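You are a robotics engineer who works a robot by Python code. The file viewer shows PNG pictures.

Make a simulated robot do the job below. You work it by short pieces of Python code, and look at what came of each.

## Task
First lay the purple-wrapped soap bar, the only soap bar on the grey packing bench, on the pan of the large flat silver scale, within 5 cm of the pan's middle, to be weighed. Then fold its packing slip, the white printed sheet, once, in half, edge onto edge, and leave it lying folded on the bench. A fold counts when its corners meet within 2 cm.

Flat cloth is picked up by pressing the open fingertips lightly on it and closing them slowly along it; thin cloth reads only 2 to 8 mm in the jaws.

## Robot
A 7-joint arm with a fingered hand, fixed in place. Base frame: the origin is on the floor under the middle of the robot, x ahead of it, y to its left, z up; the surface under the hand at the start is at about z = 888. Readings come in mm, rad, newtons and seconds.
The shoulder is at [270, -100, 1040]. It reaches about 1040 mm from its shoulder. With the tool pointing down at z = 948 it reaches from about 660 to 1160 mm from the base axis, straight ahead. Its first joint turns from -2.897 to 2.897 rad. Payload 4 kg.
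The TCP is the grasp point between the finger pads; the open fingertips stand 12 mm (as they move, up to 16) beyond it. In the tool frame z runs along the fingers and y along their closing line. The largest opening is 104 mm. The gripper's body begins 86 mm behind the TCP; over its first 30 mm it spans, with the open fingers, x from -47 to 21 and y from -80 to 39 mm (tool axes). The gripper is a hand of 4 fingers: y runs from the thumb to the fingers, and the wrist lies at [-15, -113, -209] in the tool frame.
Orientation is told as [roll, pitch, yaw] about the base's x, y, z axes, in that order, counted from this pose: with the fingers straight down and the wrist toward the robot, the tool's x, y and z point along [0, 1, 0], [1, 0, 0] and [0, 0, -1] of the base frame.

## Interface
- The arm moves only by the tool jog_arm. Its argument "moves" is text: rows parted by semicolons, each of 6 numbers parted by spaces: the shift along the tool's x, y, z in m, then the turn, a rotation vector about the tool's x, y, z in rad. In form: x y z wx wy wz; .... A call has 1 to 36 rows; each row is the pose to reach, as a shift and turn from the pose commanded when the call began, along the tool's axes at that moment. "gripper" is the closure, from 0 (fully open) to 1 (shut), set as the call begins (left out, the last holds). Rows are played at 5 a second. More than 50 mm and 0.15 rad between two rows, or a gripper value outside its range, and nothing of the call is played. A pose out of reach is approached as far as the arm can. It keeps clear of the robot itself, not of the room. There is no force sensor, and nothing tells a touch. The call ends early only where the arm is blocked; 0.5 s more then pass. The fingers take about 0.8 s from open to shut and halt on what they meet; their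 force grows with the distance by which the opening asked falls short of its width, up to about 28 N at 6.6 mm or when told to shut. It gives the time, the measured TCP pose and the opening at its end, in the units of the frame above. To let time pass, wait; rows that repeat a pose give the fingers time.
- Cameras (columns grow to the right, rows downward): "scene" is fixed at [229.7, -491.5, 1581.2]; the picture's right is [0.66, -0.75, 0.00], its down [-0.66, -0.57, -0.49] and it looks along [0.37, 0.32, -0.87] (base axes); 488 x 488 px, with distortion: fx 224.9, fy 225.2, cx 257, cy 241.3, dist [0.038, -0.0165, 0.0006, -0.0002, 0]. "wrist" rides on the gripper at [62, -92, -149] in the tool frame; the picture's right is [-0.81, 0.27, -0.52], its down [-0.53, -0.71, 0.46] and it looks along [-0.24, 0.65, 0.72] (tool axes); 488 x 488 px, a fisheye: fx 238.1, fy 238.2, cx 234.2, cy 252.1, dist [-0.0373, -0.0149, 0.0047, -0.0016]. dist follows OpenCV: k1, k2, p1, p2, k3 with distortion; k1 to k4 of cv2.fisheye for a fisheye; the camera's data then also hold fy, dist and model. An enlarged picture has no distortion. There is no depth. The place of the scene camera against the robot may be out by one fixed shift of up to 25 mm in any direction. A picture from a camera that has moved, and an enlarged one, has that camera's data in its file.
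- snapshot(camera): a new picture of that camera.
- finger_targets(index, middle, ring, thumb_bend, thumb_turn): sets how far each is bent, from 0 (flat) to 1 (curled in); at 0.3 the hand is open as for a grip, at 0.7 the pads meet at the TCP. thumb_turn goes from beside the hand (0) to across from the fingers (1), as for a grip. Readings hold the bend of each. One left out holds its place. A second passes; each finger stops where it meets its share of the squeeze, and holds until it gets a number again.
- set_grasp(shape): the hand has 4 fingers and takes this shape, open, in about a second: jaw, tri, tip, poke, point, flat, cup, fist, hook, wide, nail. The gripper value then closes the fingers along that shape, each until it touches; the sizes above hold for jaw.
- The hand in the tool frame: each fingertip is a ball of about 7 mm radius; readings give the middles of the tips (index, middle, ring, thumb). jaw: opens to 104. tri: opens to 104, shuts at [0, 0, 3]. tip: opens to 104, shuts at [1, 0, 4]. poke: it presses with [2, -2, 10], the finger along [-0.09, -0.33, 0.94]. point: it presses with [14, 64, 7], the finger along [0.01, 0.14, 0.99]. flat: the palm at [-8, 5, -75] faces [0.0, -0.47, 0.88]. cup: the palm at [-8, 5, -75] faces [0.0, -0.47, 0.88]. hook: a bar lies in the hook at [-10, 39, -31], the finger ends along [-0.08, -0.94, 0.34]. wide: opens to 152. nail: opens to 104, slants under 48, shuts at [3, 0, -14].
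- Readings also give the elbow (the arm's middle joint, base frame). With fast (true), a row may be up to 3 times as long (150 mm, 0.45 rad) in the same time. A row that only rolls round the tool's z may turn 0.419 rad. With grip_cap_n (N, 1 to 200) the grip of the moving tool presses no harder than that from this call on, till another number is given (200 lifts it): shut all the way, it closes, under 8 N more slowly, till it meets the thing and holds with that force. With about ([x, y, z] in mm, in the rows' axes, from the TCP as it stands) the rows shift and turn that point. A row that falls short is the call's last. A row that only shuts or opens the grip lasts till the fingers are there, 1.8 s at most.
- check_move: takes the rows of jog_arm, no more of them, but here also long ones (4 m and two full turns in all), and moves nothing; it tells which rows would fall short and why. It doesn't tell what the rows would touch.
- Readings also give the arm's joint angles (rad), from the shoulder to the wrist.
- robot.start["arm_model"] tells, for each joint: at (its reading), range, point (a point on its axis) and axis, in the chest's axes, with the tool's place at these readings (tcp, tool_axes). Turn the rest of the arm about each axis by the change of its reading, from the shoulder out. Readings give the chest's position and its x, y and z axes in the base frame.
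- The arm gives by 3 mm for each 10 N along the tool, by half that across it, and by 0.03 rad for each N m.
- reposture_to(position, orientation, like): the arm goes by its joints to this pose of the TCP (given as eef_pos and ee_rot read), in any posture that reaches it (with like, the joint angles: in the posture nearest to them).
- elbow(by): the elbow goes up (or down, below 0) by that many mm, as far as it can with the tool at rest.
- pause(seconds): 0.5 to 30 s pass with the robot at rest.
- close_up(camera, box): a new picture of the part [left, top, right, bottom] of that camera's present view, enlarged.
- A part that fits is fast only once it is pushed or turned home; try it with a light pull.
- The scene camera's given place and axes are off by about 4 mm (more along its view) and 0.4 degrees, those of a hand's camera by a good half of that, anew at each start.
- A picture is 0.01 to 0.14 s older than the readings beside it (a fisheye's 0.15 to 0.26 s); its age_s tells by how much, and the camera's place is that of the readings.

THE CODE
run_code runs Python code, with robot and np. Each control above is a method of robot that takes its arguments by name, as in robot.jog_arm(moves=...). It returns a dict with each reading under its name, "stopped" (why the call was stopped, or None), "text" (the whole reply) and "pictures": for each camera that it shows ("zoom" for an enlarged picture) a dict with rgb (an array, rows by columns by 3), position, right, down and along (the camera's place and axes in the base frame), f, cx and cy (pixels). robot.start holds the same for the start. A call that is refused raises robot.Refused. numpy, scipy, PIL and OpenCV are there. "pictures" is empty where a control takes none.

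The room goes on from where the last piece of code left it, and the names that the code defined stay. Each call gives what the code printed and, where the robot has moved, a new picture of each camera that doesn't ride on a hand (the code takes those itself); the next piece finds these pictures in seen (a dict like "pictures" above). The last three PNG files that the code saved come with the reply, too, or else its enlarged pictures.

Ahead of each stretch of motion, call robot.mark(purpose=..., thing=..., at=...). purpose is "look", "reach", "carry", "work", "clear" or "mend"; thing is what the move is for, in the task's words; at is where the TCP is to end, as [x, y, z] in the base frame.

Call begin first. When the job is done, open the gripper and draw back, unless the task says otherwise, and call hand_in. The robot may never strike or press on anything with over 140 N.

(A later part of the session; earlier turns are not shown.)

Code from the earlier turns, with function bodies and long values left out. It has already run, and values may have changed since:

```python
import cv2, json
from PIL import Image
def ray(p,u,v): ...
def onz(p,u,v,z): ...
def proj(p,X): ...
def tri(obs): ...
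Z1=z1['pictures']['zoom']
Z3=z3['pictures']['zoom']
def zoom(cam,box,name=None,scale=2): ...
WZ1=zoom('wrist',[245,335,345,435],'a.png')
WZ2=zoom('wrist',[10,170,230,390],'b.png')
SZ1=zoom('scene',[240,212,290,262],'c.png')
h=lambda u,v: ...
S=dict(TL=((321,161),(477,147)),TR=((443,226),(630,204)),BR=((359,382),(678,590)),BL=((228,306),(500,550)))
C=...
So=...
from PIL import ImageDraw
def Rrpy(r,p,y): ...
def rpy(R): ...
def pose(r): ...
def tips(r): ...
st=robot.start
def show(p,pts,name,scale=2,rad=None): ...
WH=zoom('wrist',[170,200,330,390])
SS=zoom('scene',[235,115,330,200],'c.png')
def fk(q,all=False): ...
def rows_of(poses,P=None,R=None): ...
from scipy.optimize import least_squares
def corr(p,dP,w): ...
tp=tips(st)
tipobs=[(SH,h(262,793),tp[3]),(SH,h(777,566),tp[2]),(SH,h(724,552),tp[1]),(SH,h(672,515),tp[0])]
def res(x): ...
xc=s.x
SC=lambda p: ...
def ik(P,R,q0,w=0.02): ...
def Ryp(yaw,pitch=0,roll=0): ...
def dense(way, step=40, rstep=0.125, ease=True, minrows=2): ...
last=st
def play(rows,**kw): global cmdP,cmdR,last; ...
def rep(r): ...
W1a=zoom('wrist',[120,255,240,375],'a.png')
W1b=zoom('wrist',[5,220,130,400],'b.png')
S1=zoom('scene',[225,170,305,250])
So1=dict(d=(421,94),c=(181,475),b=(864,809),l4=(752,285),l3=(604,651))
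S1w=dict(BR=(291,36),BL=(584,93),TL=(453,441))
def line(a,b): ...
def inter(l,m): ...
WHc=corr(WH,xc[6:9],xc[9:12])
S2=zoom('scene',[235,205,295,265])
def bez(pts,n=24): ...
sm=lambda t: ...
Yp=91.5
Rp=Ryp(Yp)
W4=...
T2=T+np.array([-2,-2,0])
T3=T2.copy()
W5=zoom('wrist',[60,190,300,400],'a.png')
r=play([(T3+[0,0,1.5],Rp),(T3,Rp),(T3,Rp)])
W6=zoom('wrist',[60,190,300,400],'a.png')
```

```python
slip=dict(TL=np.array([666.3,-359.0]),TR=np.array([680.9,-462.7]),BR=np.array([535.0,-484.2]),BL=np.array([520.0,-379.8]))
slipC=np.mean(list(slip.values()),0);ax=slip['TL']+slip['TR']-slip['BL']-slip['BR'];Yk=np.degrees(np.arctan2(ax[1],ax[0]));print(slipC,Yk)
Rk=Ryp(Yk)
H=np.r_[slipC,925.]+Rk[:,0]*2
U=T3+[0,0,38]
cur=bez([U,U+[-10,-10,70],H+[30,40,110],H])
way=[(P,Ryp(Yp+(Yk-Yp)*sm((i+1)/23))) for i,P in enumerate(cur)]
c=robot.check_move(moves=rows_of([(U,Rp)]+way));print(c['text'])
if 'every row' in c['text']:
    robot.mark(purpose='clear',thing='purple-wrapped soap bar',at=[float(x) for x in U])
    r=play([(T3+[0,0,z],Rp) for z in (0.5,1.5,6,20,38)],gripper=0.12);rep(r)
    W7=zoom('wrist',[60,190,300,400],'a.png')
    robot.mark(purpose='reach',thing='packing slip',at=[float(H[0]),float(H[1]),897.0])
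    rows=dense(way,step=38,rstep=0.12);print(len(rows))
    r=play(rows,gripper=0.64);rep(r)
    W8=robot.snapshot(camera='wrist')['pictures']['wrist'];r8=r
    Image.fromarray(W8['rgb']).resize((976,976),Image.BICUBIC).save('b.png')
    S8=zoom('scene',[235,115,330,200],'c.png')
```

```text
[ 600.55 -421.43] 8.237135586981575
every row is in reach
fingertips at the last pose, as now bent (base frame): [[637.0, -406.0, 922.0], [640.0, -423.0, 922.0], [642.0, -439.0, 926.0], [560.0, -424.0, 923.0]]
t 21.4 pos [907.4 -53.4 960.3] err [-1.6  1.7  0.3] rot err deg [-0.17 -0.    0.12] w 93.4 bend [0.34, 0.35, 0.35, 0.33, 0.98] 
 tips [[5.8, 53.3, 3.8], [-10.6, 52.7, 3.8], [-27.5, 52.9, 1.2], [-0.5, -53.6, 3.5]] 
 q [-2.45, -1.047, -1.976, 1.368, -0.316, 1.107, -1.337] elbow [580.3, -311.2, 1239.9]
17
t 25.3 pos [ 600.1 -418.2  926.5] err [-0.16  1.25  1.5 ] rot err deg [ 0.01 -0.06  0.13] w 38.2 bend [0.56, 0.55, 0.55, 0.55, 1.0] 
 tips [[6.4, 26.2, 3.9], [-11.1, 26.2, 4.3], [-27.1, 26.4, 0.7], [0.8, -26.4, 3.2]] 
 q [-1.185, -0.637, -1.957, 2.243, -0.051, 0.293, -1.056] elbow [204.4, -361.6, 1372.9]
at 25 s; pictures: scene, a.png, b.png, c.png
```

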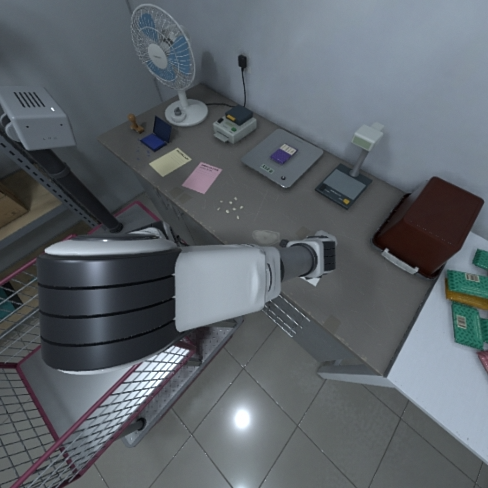

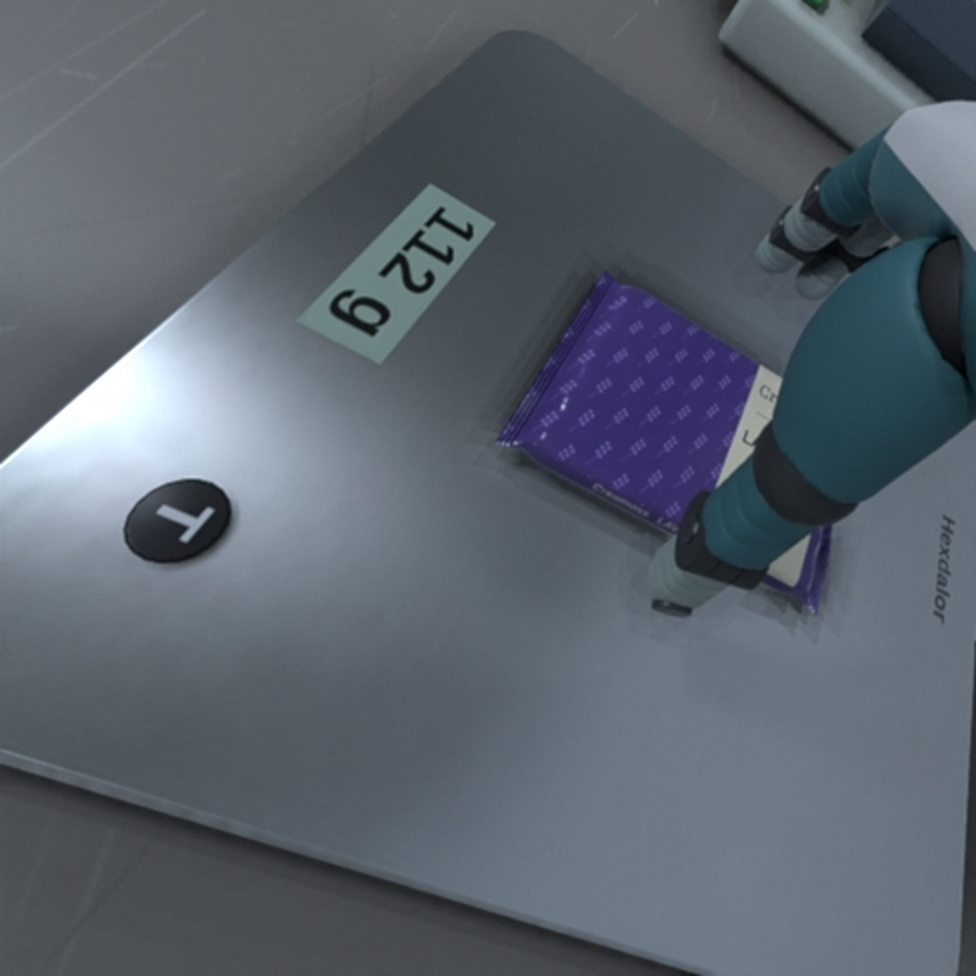

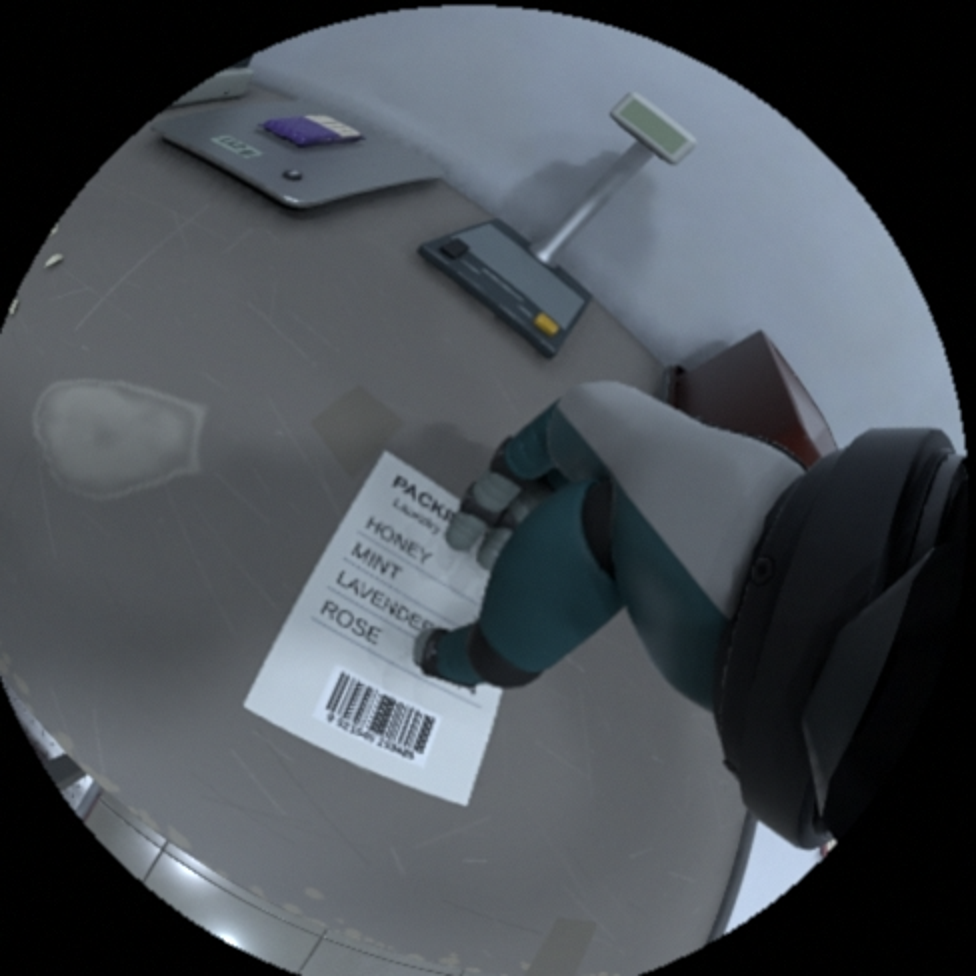

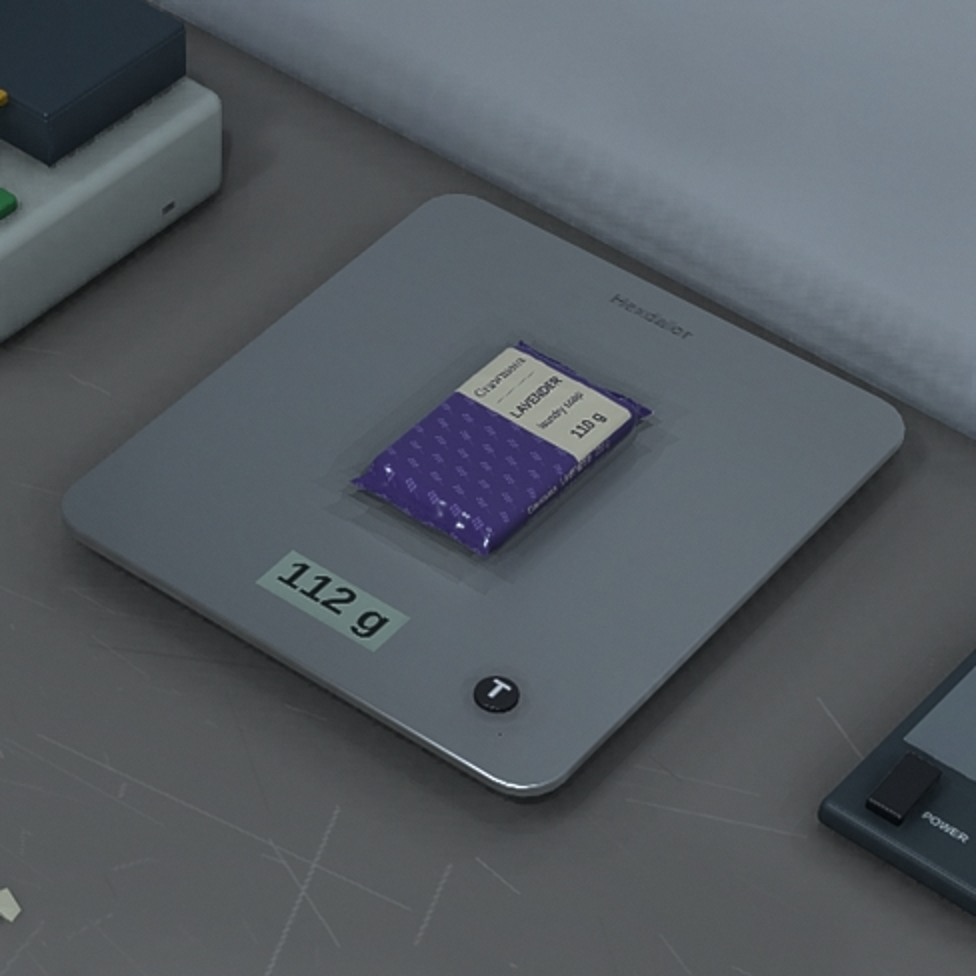

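```python
W8a=zoom('wrist',[105,215,295,410]);show(W8a,list(tips(last))+[np.r_[v,888] for v in slip.values()],'a.png')
Image.fromarray(W8a['rgb']).resize((976,976),Image.BICUBIC).save('b.png')
print({k:v for k,v in W8a.items() if k!='rgb'})
```

```text
{'position': array([ 499.9, -370.2, 1076. ]), 'right': array([ 0.39, -0.76,  0.52]), 'down': array([-0.63, -0.63, -0.46]), 'along': array([ 0.67, -0.15, -0.72]), 'f': 431.0, 'cx': 343.3, 'cy': 76.4, 'age_s': 0.199}
at 25 s; pictures: a.png, b.png
```

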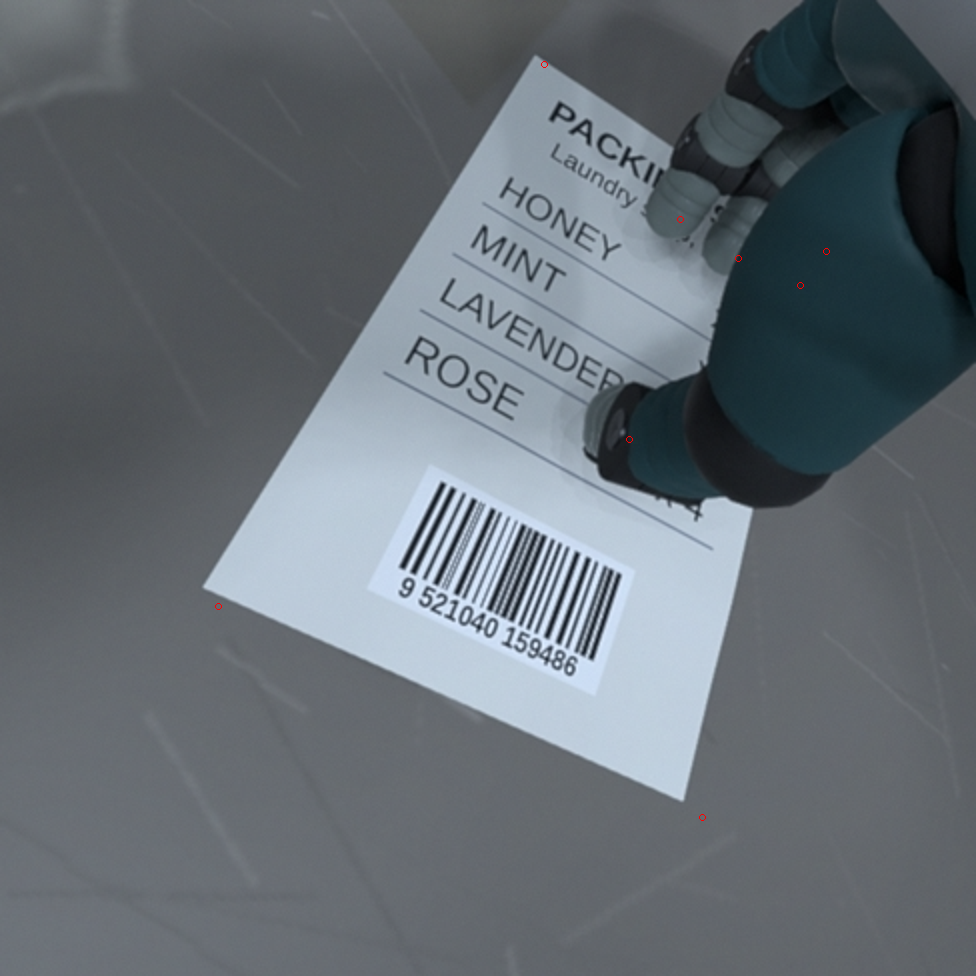

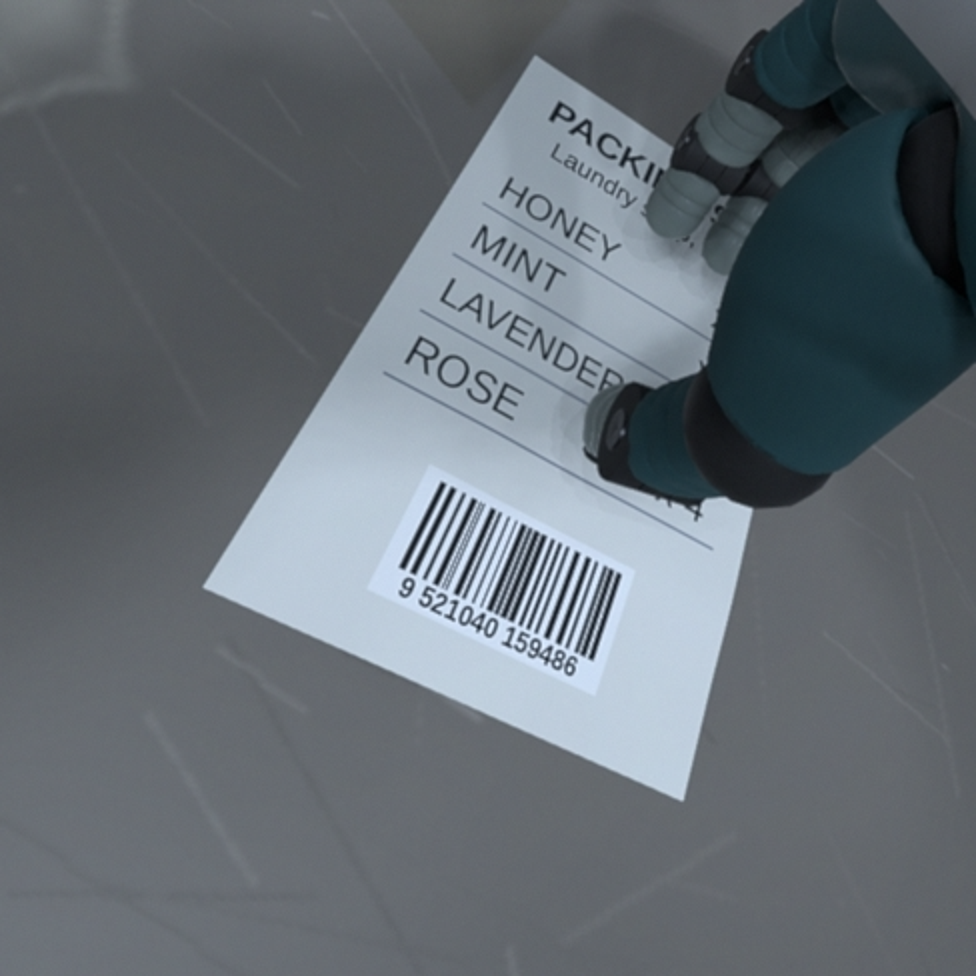

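```python
def camR(p): return np.stack([p['right'],p['down'],p['along']],1)
def wcorr(p,dt,dw):
    Rc=camR(p);return corr(p,Rc@dt,Rc@dw)
# observations: (shot id or 's', picture, uv, point name)
obs=[]
for n,(a,b) in S.items(): obs+=[('s',Z1,a,n),(0,WZ1,h(*b),n)]
for n,(a,b) in C.items(): obs+=[('s',Z3,a,n),(0,WZ2,h(*b),n)]
for n,b in S1w.items(): obs+=[(1,W1b,h(*b),n)]
for n in 'abcd': obs+=[('s',SZ1,h(*So[n][0]),n),(0,WZ1,h(*So[n][1]),n)]
for n in 'bcd': obs+=[(1,W1a,h(*So1[n]),n)]
for i,(a,b,c,d) in enumerate([((257,582),(241,431),(447,117),(432,183)),((293,550),(281,458),(520,163),(496,222)),((411,619),(211,557),(390,312),(379,364)),((376,652),(169,525),(295,261),(298,321))]):
    obs+=[('s',SS,h(*a),'D%d'%i),(2,W4,h(*b),'D%d'%i),(3,W6,h(*c),'D%d'%i),(4,W7,h(*d),'D%d'%i)]
for n,b in dict(TL=(535,54),BL=(203,587),BR=(684,801)).items(): obs+=[(5,W8a,h(*b),n)]
names=sorted({o[3] for o in obs});flat=set(S)|set(C)
X0={n:tri([((SC(o[1]) if o[0]=='s' else o[1]),*o[2]) for o in obs if o[3]==n])[0] for n in names}
tp8=tips(r8)
wtips=[(W8a,h(673,210),tp8[0]),(W8a,h(731,248),tp8[1]),(WH,h(427,196),tp[0]),(WH,h(486,237),tp[1])]
stips=tipobs+[(S2,h(613,420),np.array([594.67,-257.49,905.46])),(S1,h(307,770),tips(dict(eef_pos=[559.1,-247.0,985.6],ee_rot=[-0.002,0.006,2.909],fingertips=st['fingertips']))[0])]
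def unpack(x): return x[:6],x[6:12],x[12:48].reshape(6,6),x[48],x[49:].reshape(-1,3)
def cam(k,p,sc,wc,sh):
    if k=='s': return corr(p,sc[:3],sc[3:]/1000)
    return corr(wcorr(p,wc[:3],wc[3:]/1000),sh[k,:3],sh[k,3:]/1000)
def dres(p,uv,X): o,d=ray(p,*uv);return np.cross(X-o,d)
def res(x):
    sc,wc,sh,zb,X=unpack(x);r=[]
    for k,p,uv,n in obs:
        Xn=X[names.index(n)];sg=0.0015*np.linalg.norm(Xn-p['position'])*(2 if p is WZ2 or p is W4 or p is Z3 else 1)
        r+=list(dres(cam(k,p,sc,wc,sh),uv,Xn)/sg)
    for n in flat: r.append((X[names.index(n)][2]-zb)/0.3)
    for p,uv,Xt in wtips: r+=list(dres(wcorr(p,wc[:3],wc[3:]/1000),uv,Xt)/1.0)
    for p,uv,Xt in stips: r+=list(dres(cam('s',p,sc,wc,sh),uv,Xt)/2.0)
    r+=list(sc[:3]/13)+list(sc[3:]/5)+list(wc[:3]/2)+list(wc[3:]/4)+list(sh[:,:3].ravel()/0.9)+list(sh[:,3:].ravel()/3)+[(zb-888)/3]
    return np.array(r)
x0=np.r_[xc[:3],xc[3:6]*1000,np.zeros(42),888,np.array([X0[n] for n in names]).ravel()]
s=least_squares(res,x0);sc,wc,sh,zb,XX=unpack(s.x)
print('cost',s.cost,len(s.fun),'\nscene',sc,'\nwrist',wc,'\nshots\n',sh,'\nzb',zb)
PT={n:XX[names.index(n)] for n in names}
for n in list(S)+['D0','D2','a','c']: print(n,PT[n])
SC=lambda p:corr(p,sc[:3],sc[3:]/1000);WC=lambda p:wcorr(p,wc[:3],wc[3:]/1000)
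cc=np.mean([PT[n] for n in S],0);ax=PT['TL']+PT['TR']-PT['BL']-PT['BR'];print(cc,np.degrees(np.arctan2(ax[1],ax[0])),np.linalg.norm(ax)/2,np.linalg.norm(PT['TL']-PT['TR']))
for n,b in dict(TL=(535,54),BL=(203,587),BR=(684,801)).items(): print(n,onz(WC(W8a),*h(*b),zb))
```

```text
cost 12.682083827958676 262 
scene [ 14.31  -1.36 -10.03  -1.82  -0.65   6.23] 
wrist [ 1.57  1.82 -0.51 -1.73  0.82 -1.32] 
shots
 [[ 0.22  0.21  0.34  0.17 -1.23  1.37]
 [-0.43  0.41  0.66  0.47  1.71 -3.15]
 [ 1.05 -0.4  -0.13 -0.71 -2.3  -1.08]
 [-0.5  -0.15  0.18  0.13  1.13  0.66]
 [-0.35 -0.51 -0.59 -2.2   0.37  0.79]
 [ 0.44  0.23 -0.22 -0.06  0.03  2.04]] 
zb 887.0259197159226
TL [ 667.   -357.07  887.07]
TR [ 681.54 -460.9   887.04]
BR [ 535.51 -482.06  886.95]
BL [ 520.62 -378.03  886.99]
D0 [793.56 -23.52 913.07]
D2 [819.01 -82.92 912.81]
a [ 539.28 -179.27  895.67]
c [ 579.11 -307.72  896.86]
[ 601.17 -419.51  887.01] 8.196307516085625 147.7154900207094 104.8377420531508
TL [ 667.06 -357.67  887.03]
BL [ 520.18 -378.31  887.03]
BR [ 534.72 -482.37  887.03]
at 25 s; pictures: none, as the robot has not moved
```

```python
Rk=Ryp(8.15,-1.0)
K0=np.array([601.0,-418.9,894.6])
robot.mark(purpose='reach',thing='packing slip',at=[float(x) for x in K0])
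r=play([(K0+[0,0,z],Rk) for z in (25,15,8,4,1.5,0,0)]);rep(r);r9=r
print(tips(r),fk(r['joint angles'])[0]-fk(r8['joint angles'])[0])
W9a=zoom('wrist',[105,195,295,410],'a.png')
```

```text
t 27.0 pos [ 600.8 -417.6  900. ] err [-0.2  1.3  5.4] rot err deg [-0.22  0.28  0.27] w 37.6 bend [0.56, 0.56, 0.55, 0.56, 1.0] 
 tips [[6.4, 26.2, 3.9], [-11.1, 26.2, 4.3], [-27.1, 26.4, 0.7], [-0.4, -26.8, 2.8]] 
 q [-1.23, -0.682, -2.018, 2.262, -0.082, 0.225, -1.065] elbow [209.1, -375.5, 1358.2]
[[ 625.83 -407.44  896.4 ]
 [ 628.39 -424.75  896.05]
 [ 630.89 -440.54  899.7 ]
 [ 574.38 -421.92  896.88]] [  0.49   0.17 -26.34]
at 27 s; pictures: scene, a.png
```

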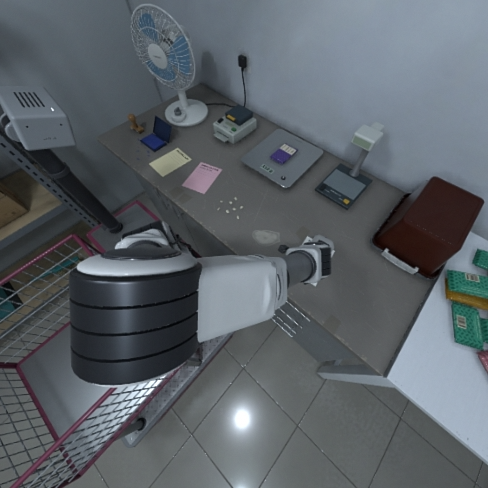

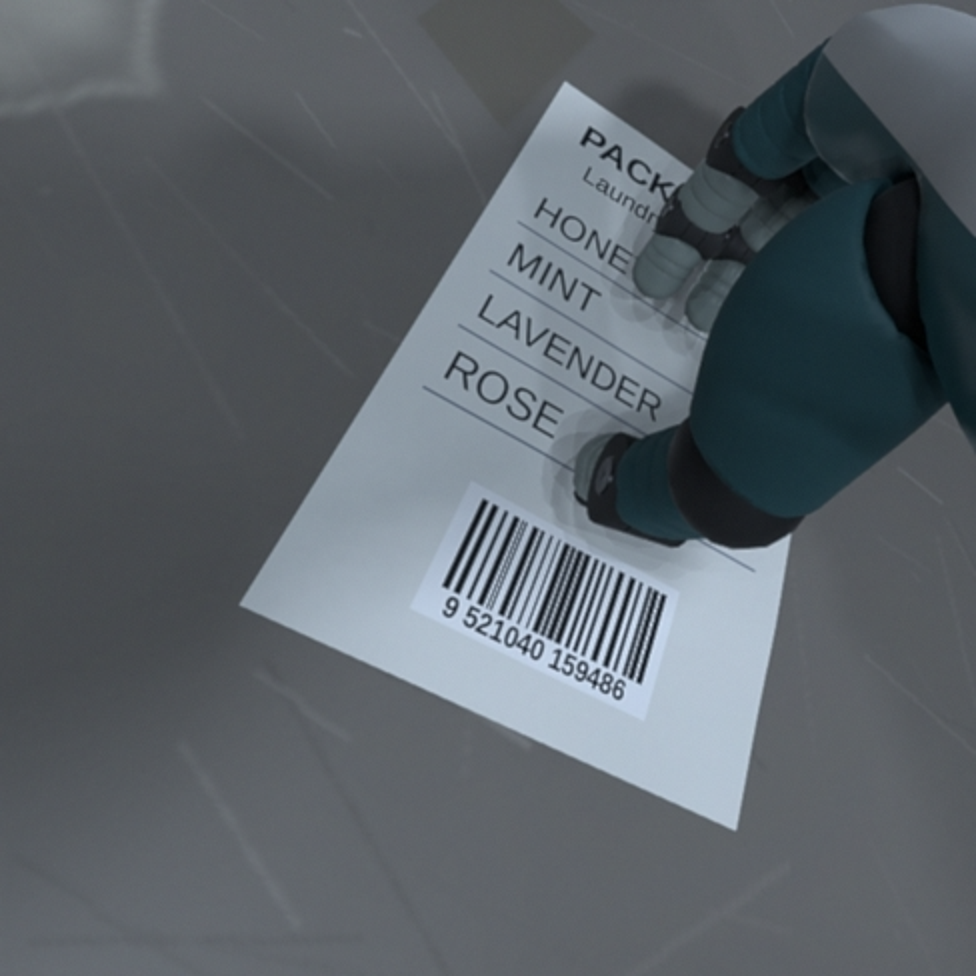

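```python
K1=K0+[0,0,2.0]
robot.mark(purpose='work',thing='packing slip',at=[float(x) for x in K1])
r=play([(K1,Rk)]*2,gripper=0.76,grip_cap_n=7);rep(r)
W10=zoom('wrist',[105,195,295,410],'a.png')
```

```text
t 27.8 pos [ 600.8 -417.2  899.8] err [-0.2  1.7  3.2] rot err deg [-0.31  0.15  0.21] w 27.9 bend [0.63, 0.62, 0.63, 0.6, 1.0] 
 tips [[6.2, 17.8, 3.0], [-10.8, 17.6, 2.8], [-26.8, 17.7, 0.9], [0.0, -15.5, 1.2]] 
 q [-1.229, -0.686, -2.018, 2.264, -0.082, 0.22, -1.066] elbow [211.3, -379.9, 1358.5]
at 28 s; pictures: scene, a.png
```

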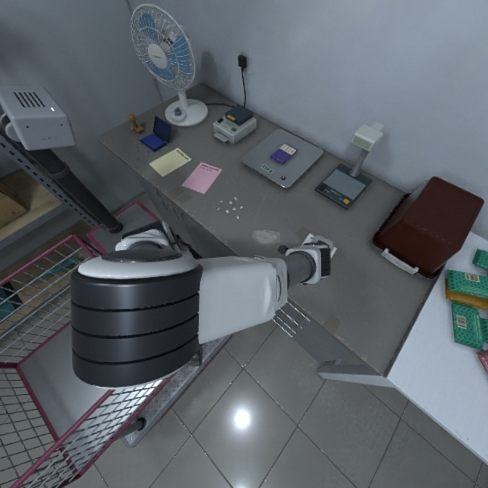

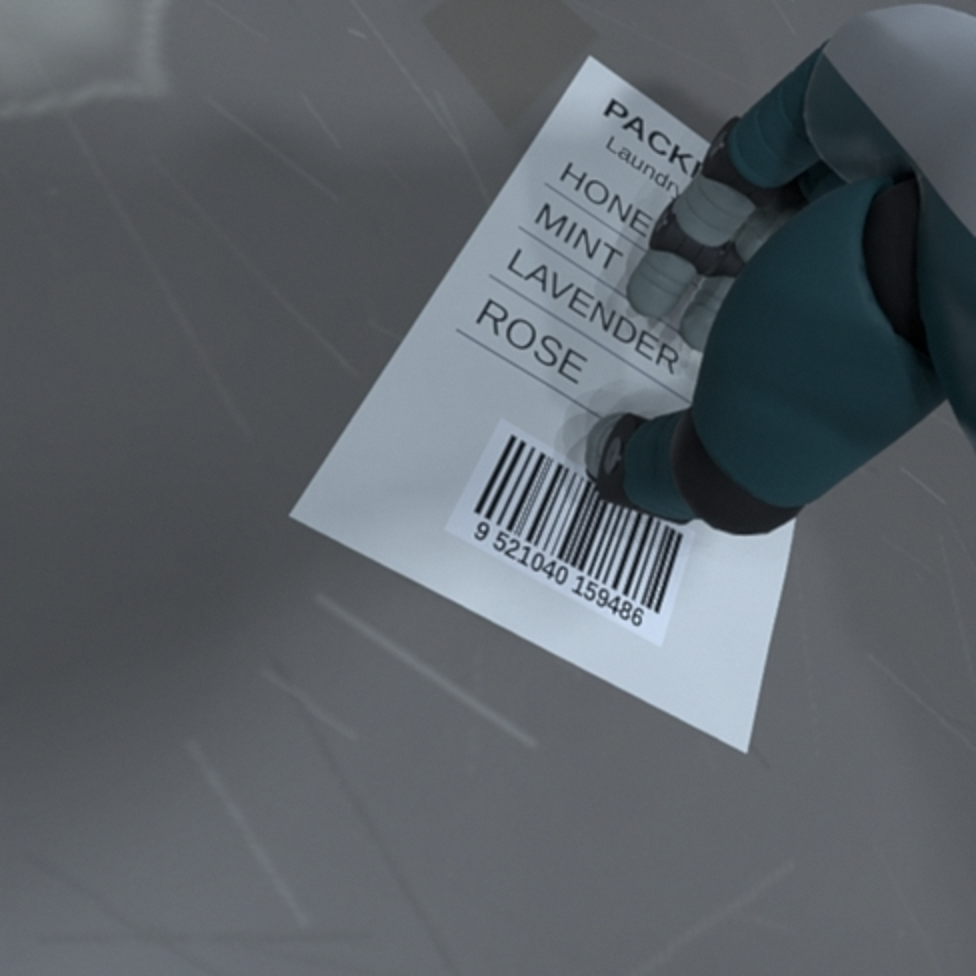

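```python
for P,cs in ((W9a,dict(TL=(565,81),BL=(239,604),BR=(737,831))),(W10,dict(TL=(589,55),BL=(289,516),BR=(748,754)))):
    X={n:onz(WC(P),*h(*b),887) for n,b in cs.items()};print(X,np.linalg.norm(X['TL']-X['BL']),np.linalg.norm(X['BR']-X['BL']))
print(tips(last))
A_=zoom('wrist',[170,230,260,320],'a.png')
B_=zoom('wrist',[190,290,280,380],'b.png')
C_=zoom('scene',[275,220,345,290],'c.png')
```

```text
{'TL': array([ 667.81, -357.44,  887.  ]), 'BL': array([ 520.5 , -377.45,  887.  ]), 'BR': array([ 534.76, -482.48,  887.  ])} 148.6601578915102 105.99923183614604
{'TL': array([ 682.71, -356.99,  887.  ]), 'BL': array([ 535.47, -374.41,  887.  ]), 'BR': array([ 547.7, -478.6,  887. ])} 148.2695508330799 104.90390587933945
[[ 617.55 -408.49  897.02]
 [ 619.82 -425.33  897.3 ]
 [ 622.22 -441.14  899.28]
 [ 585.48 -419.46  898.38]]
at 28 s; pictures: a.png, b.png, c.png
```

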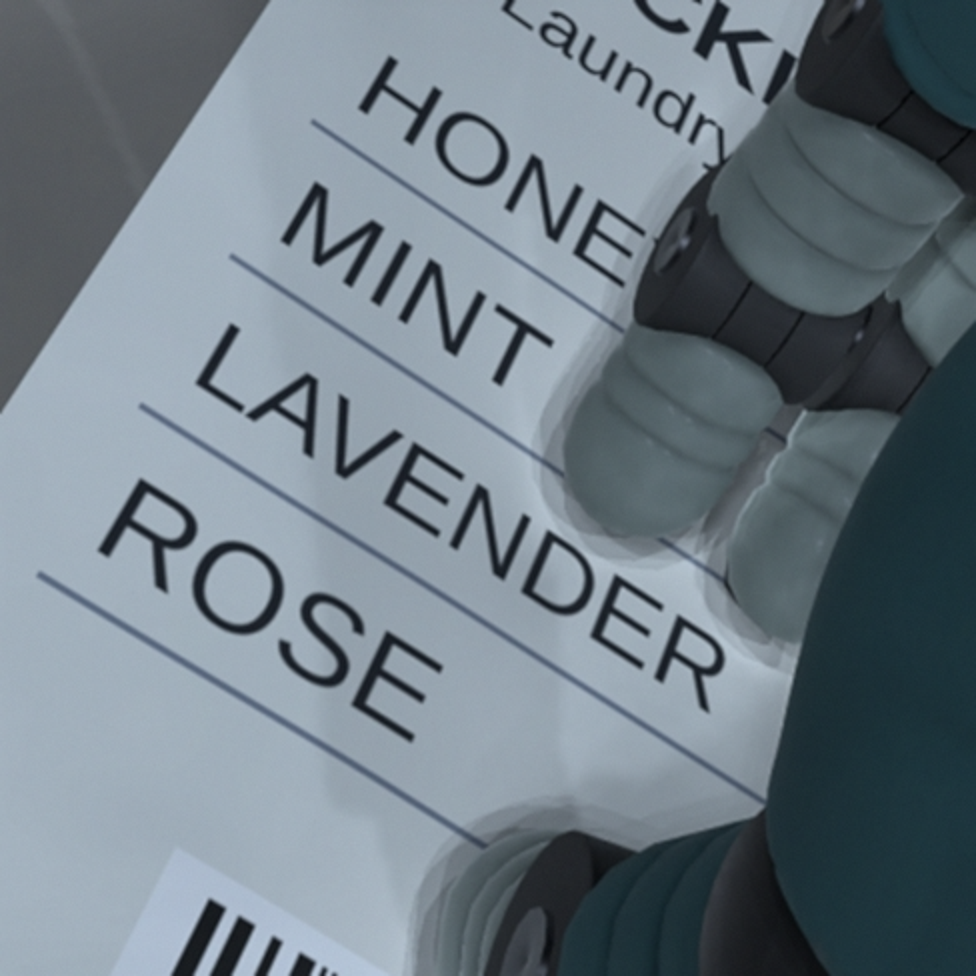

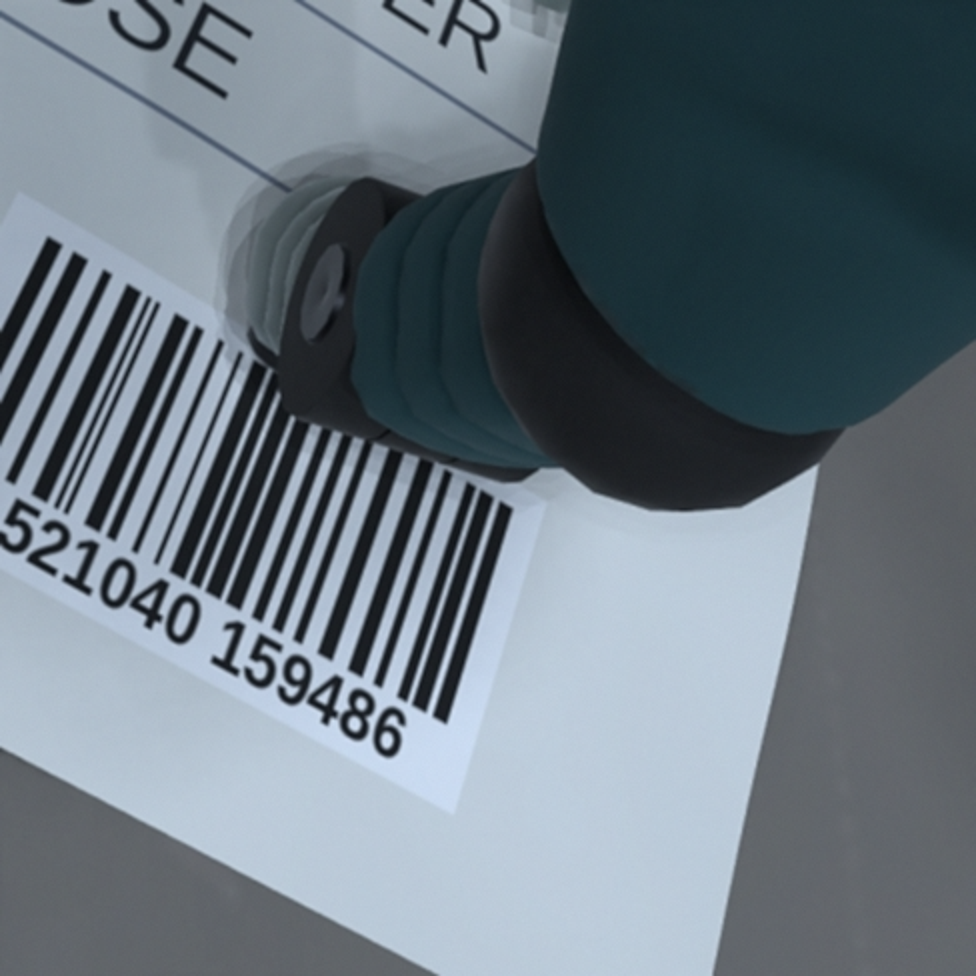

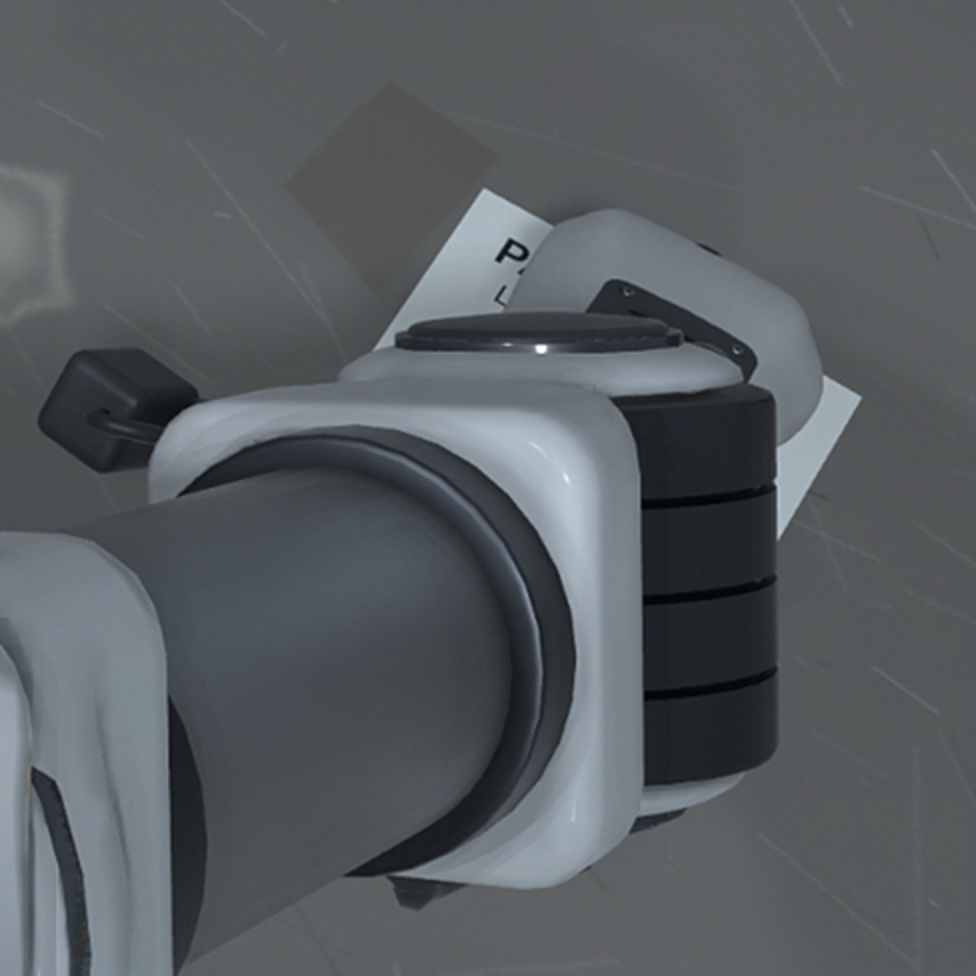

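```python
Yk=6.8;Rk=Ryp(Yk,0.9)
cK=np.array([615.0,-417.9,0])+Rk[:,0]*2-np.array([-0.2,1.3,0]);K2=cK.copy();K2[2]=895.8
robot.mark(purpose='mend',thing='packing slip',at=[float(x) for x in K2])
play([(K1+[1,0,9],Ryp(7.8,-0.5))])
r=play([(K1*.6+K2*.4+[0,0,11],Ryp(7.3,0.3)),(K2+[0,0,10],Rk),(K2+[0,0,6],Rk),(K2+[0,0,3],Rk),(K2+[0,0,1],Rk),(K2,Rk)],gripper=0.48,grip_cap_n=14);rep(r);r11=r
print(tips(r))
W11=zoom('wrist',[105,195,295,410],'a.png')
```

```text
t 30.3 pos [ 615.6 -416.5  900.6] err [0.64 0.71 4.8 ] rot err deg [ 0.14 -0.66  0.13] w 52.7 bend [0.5, 0.5, 0.49, 0.5, 1.0] 
 tips [[5.5, 32.9, 3.4], [-11.0, 32.9, 3.5], [-26.4, 34.7, -0.1], [-1.1, -35.0, 3.1]] 
 q [-1.3, -0.661, -2.058, 2.244, -0.072, 0.209, -1.016] elbow [230.1, -373.6, 1361.8]
[[ 647.58 -407.07  897.07]
 [ 649.57 -423.45  896.96]
 [ 653.23 -438.52  900.53]
 [ 580.98 -421.82  897.64]]
at 30 s; pictures: scene, a.png
```

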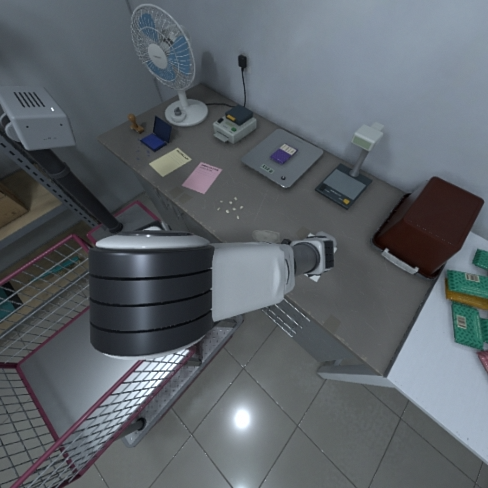

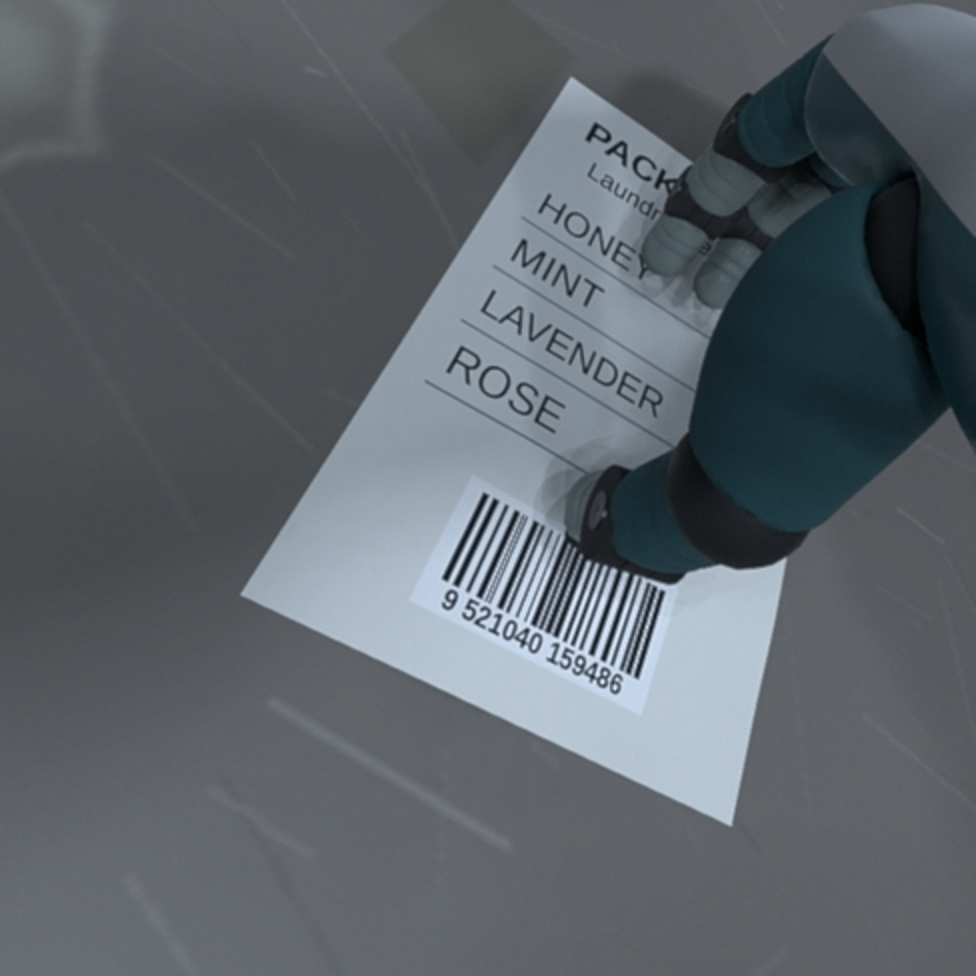

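```python
def tiltof(R): 
    z=R[:,2];y=R[:,1];x=R[:,0]
    return np.degrees([-np.arcsin(y[2]),np.arcsin(x[2])])
for n,r,pc in (('free',r8,0),('first',r9,-1),('now',r11,0.9)):
    P,R=fk(r['joint angles']);print(n,pc,tiltof(pose(r)[1]),tiltof(R),P-pose(r)[0])
# camera pose against the flat slip by image alignment
def rect(p,z,x0,x1,y0,y1,res=0.25):
    xs=np.arange(x1,x0,-res);ys=np.arange(y1,y0,-res)
    Xg,Yg=np.meshgrid(xs,ys,indexing='ij');uv=proj(p,np.c_[Xg.ravel(),Yg.ravel(),np.full(Xg.size,z)]).reshape(*Xg.shape,2).astype(np.float32)
    return cv2.remap(p['rgb'],uv[...,0],uv[...,1],cv2.INTER_CUBIC)
def subpix(p,pts):
    g=cv2.cvtColor(p['rgb'],cv2.COLOR_RGB2GRAY).astype(np.float32)
    return cv2.cornerSubPix(g,np.array(pts,np.float32).reshape(-1,1,2),(4,4),(-1,-1),(3,50,0.001)).reshape(-1,2)
g8=cv2.cvtColor(W8a['rgb'],cv2.COLOR_RGB2GRAY)
def relpose(p):
    pw=WC(p);ref=WC(W8a)
    sift=cv2.SIFT_create(contrastThreshold=0.02)
    up=lambda q:cv2.resize(cv2.cvtColor(q['rgb'],cv2.COLOR_RGB2GRAY),None,fx=2,fy=2,interpolation=cv2.INTER_CUBIC)
    k1,d1=sift.detectAndCompute(up(W8a),None);k2,d2=sift.detectAndCompute(up(p),None)
    m=[a for a,b in cv2.BFMatcher().knnMatch(d1,d2,k=2) if a.distance<0.7*b.distance]
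    X=np.array([onz(ref,*h(*k1[a.queryIdx].pt),887) for a in m]);uv=np.array([h(*k2[a.trainIdx].pt) for a in m])
    ok=(X[:,0]>520)&(X[:,0]<680)&(X[:,1]<-360)&(X[:,1]>-480);X=X[ok];uv=uv[ok]
    K=np.array([[p['f'],0,p['cx']],[0,p['f'],p['cy']],[0,0,1]])
    Hh,inl=cv2.findHomography(X[:,:2],uv,cv2.RANSAC,0.8);inl=inl.ravel()>0
    _,rv,tv=cv2.solvePnP(X[inl],uv[inl],K,None,flags=cv2.SOLVEPNP_IPPE);rv,tv=cv2.solvePnPRefineLM(X[inl],uv[inl],K,None,rv,tv)
    Rc=cv2.Rodrigues(rv)[0].T;Pc=-Rc@tv.ravel()
    P8,R8=pose(r8);Rt=Rc@np.linalg.inv(camR(ref))@R8;Pt=Pc+Rt@R8.T@(P8-ref['position'])
    return inl.sum(),Pt,tiltof(Rt),np.degrees(np.arctan2(Rt[1,1],Rt[0,1]))
for p in (W9a,W10,W11): print(relpose(p))
```

```text
free 0 [-0.06 -0.  ] [-0.2  -0.13] [-0.69  2.03  2.18]
first -1 [-0.69 -0.17] [-0.63 -0.3 ] [-0.9   1.6   2.35]
now 0.9 [0.23 0.06] [ 0.14 -0.05] [-0.65  2.12  1.27]
(np.int64(351), array([ 558.33, -441.27,  940.64]), array([-24.04, -65.94]), np.float64(-70.58250433382766))
(np.int64(318), array([ 369.79, -236.12, 1007.86]), array([-50.89, -34.25]), np.float64(-152.709251182043))
(np.int64(334), array([3179.69,   72.17, 3036.85]), array([ 23.65, -34.29]), np.float64(35.894814835386896))
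at 30 s; pictures: none, as the robot has not moved
```

```python
def relpose(p,box=(520,680,-480,-360)):
    pw=WC(p);ref=WC(W8a)
    sift=cv2.SIFT_create(contrastThreshold=0.02)
    up=lambda q:cv2.resize(cv2.cvtColor(q['rgb'],cv2.COLOR_RGB2GRAY),None,fx=2,fy=2,interpolation=cv2.INTER_CUBIC)
    k1,d1=sift.detectAndCompute(up(W8a),None);k2,d2=sift.detectAndCompute(up(p),None)
    m=[a for a,b in cv2.BFMatcher().knnMatch(d1,d2,k=2) if a.distance<0.7*b.distance]
    X=np.array([onz(ref,*h(*k1[a.queryIdx].pt),887) for a in m]);uv=np.array([h(*k2[a.trainIdx].pt) for a in m])
    ok=(X[:,0]>box[0])&(X[:,0]<box[1])&(X[:,1]<box[3])&(X[:,1]>box[2]);X=X[ok];uv=uv[ok]
    Hh,inl=cv2.findHomography(X[:,:2],uv,cv2.RANSAC,0.8);inl=inl.ravel()>0
    s=least_squares(lambda x:(proj(corr(pw,x[:3],x[3:]/1000),X[inl])-uv[inl]).ravel(),np.zeros(6))
    q=corr(pw,s.x[:3],s.x[3:]/1000)
    P8,R8=pose(r8);Rt=camR(q)@np.linalg.inv(camR(ref))@R8;Pt=q['position']+Rt@R8.T@(P8-ref['position'])
    return inl.sum(),round(float(np.std(s.fun)),2),Pt,tiltof(Rt),np.degrees(np.arctan2(Rt[1,1],Rt[0,1]))
for p in (W9a,W10,W11): print(relpose(p))
```

```text
(np.int64(351), 0.12, array([ 600.6 , -418.71,  899.48]), array([-0.68,  0.03]), np.float64(8.465189162169722))
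(np.int64(318), 0.15, array([ 586.45, -420.31,  899.53]), array([-0.61, -0.02]), np.float64(9.645446328800125))
(np.int64(334), 0.12, array([ 599.75, -418.8 ,  899.3 ]), array([0.21, 0.04]), np.float64(9.019300860120886))
at 30 s; pictures: none, as the robot has not moved
```

```python
Rk=Ryp(Yk,-0.1)
robot.mark(purpose='work',thing='packing slip',at=[float(x) for x in K2])
r=play([(K2,Rk)]);rep(r)
r=play([(K2,Rk)],gripper=0.58,grip_cap_n=7);rep(r)
W12=zoom('wrist',[105,195,295,410],'a.png')
```

```text
t 31.1 pos [ 614.2 -416.   900.8] err [-0.76  1.21  5.  ] rot err deg [ 0.18 -0.51  0.13] w 54.0 bend [0.49, 0.49, 0.49, 0.49, 1.0] 
 tips [[5.7, 34.1, 5.3], [-10.5, 35.0, 3.9], [-26.4, 34.7, -0.1], [-1.1, -35.0, 3.1]] 
 q [-1.281, -0.672, -2.042, 2.251, -0.073, 0.202, -1.023] elbow [226.9, -376.0, 1358.6]
t 31.8 pos [ 613.9 -415.7  900.7] err [-1.06  1.51  4.9 ] rot err deg [ 0.12 -0.    0.25] w 44.4 bend [0.54, 0.52, 0.56, 0.54, 1.0] 
 tips [[5.3, 27.3, 4.7], [-11.1, 30.0, 4.1], [-27.0, 26.5, 0.3], [0.5, -28.5, 3.0]] 
 q [-1.29, -0.663, -2.049, 2.25, -0.073, 0.208, -1.019] elbow [228.7, -372.5, 1360.5]
at 32 s; pictures: scene, a.png
```

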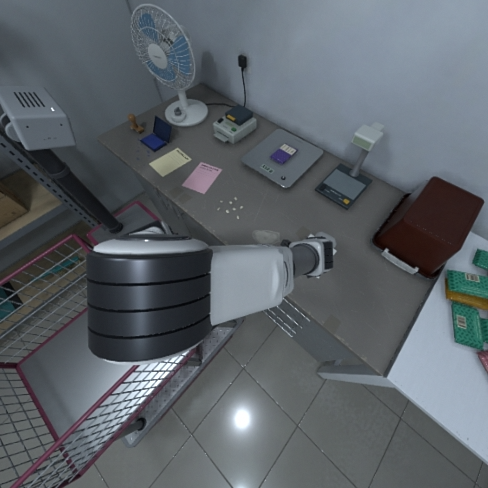

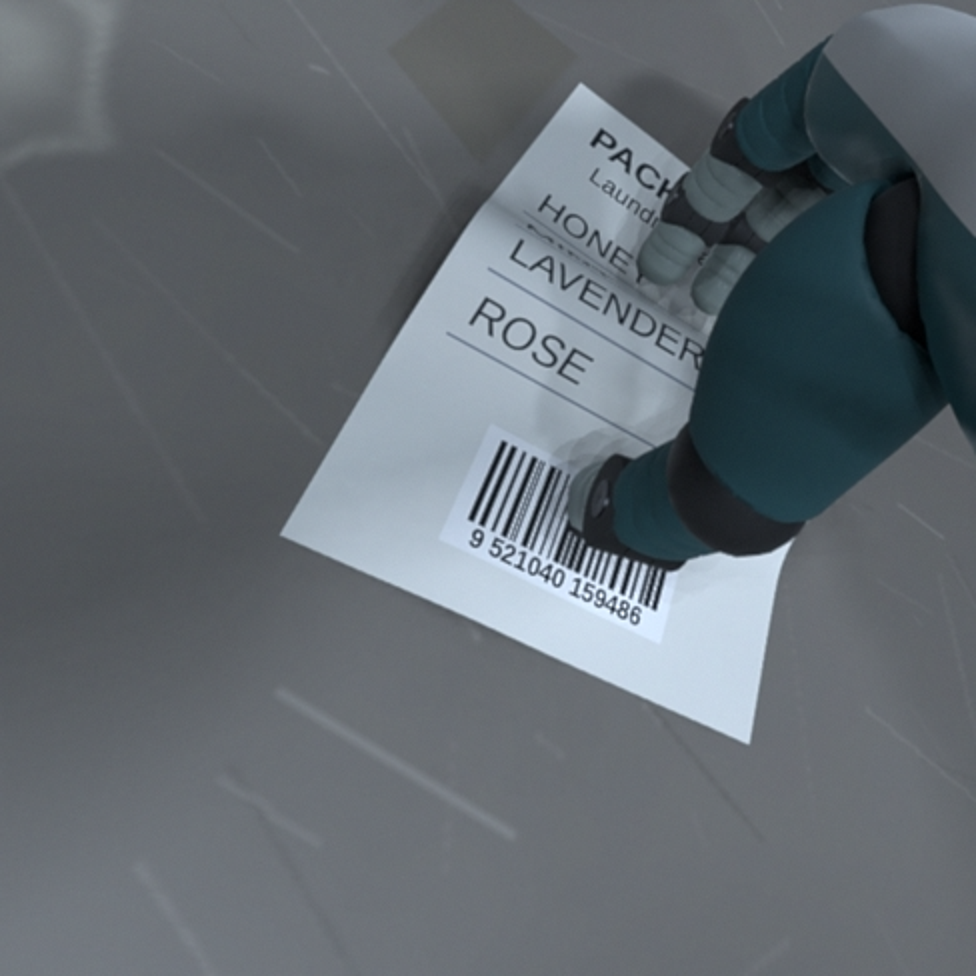

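```python
def sheetmap(p,cs,z=887,res=0.2,pad=10):
    BL,BR,TL=[np.array(cs[k])[:2] for k in('BL','BR','TL')]
    es=(TL-BL)/148;et=(BR-BL)/105
    ss=np.arange(148+pad,-pad,-res);ts=np.arange(-pad,105+pad,res)
    Sg,Tg=np.meshgrid(ss,ts,indexing='ij');XY=BL+Sg.ravel()[:,None]*es+Tg.ravel()[:,None]*et
    uv=proj(p,np.c_[XY,np.full(len(XY),z)]).reshape(*Sg.shape,2).astype(np.float32)
    im=Image.fromarray(cv2.remap(p['rgb'],uv[...,0],uv[...,1],cv2.INTER_CUBIC));d=ImageDraw.Draw(im)
    for s_ in list(range(0,149,10))+[74]:
        y=(148+pad-s_)/res;d.line([(0,y),(40 if s_!=74 else 700,y)],fill=(255,0,0));d.text((2,y-12),str(s_),fill=(255,255,0))
    return im
cs8={n:onz(WC(W8a),*h(*b),887) for n,b in dict(TL=(535,54),BL=(203,587),BR=(684,801)).items()}
sheetmap(WC(W8a),cs8).save('a.png')
for P,cs in ((W11,dict(TL=(571,76),BL=(241,595),BR=(732,827))),(W12,dict(TL=(581,82),BL=(280,535),BR=(750,745)))):
    X={n:onz(WC(P),*h(*b),887) for n,b in cs.items()};print(X,np.linalg.norm(X['TL']-X['BL']),np.linalg.norm(X['BR']-X['BL']))
print(tips(last))
A_=zoom('wrist',[160,225,260,325],'b.png')
```

```text
{'TL': array([ 685.62, -358.43,  887.  ]), 'BL': array([ 537.04, -373.86,  887.  ]), 'BR': array([ 547.69, -479.19,  887.  ])} 149.37392422680003 105.86922091481408
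{'TL': array([ 685.8 , -360.54,  887.  ]), 'BL': array([ 547.46, -371.66,  887.  ]), 'BR': array([ 561.93, -475.62,  887.  ])} 138.77989717347913 104.95464998131415
[[ 640.35 -407.08  896.07]
 [ 645.04 -423.03  896.64]
 [ 643.51 -439.24  900.4 ]
 [ 585.56 -418.69  897.64]]
at 32 s; pictures: a.png, b.png
```

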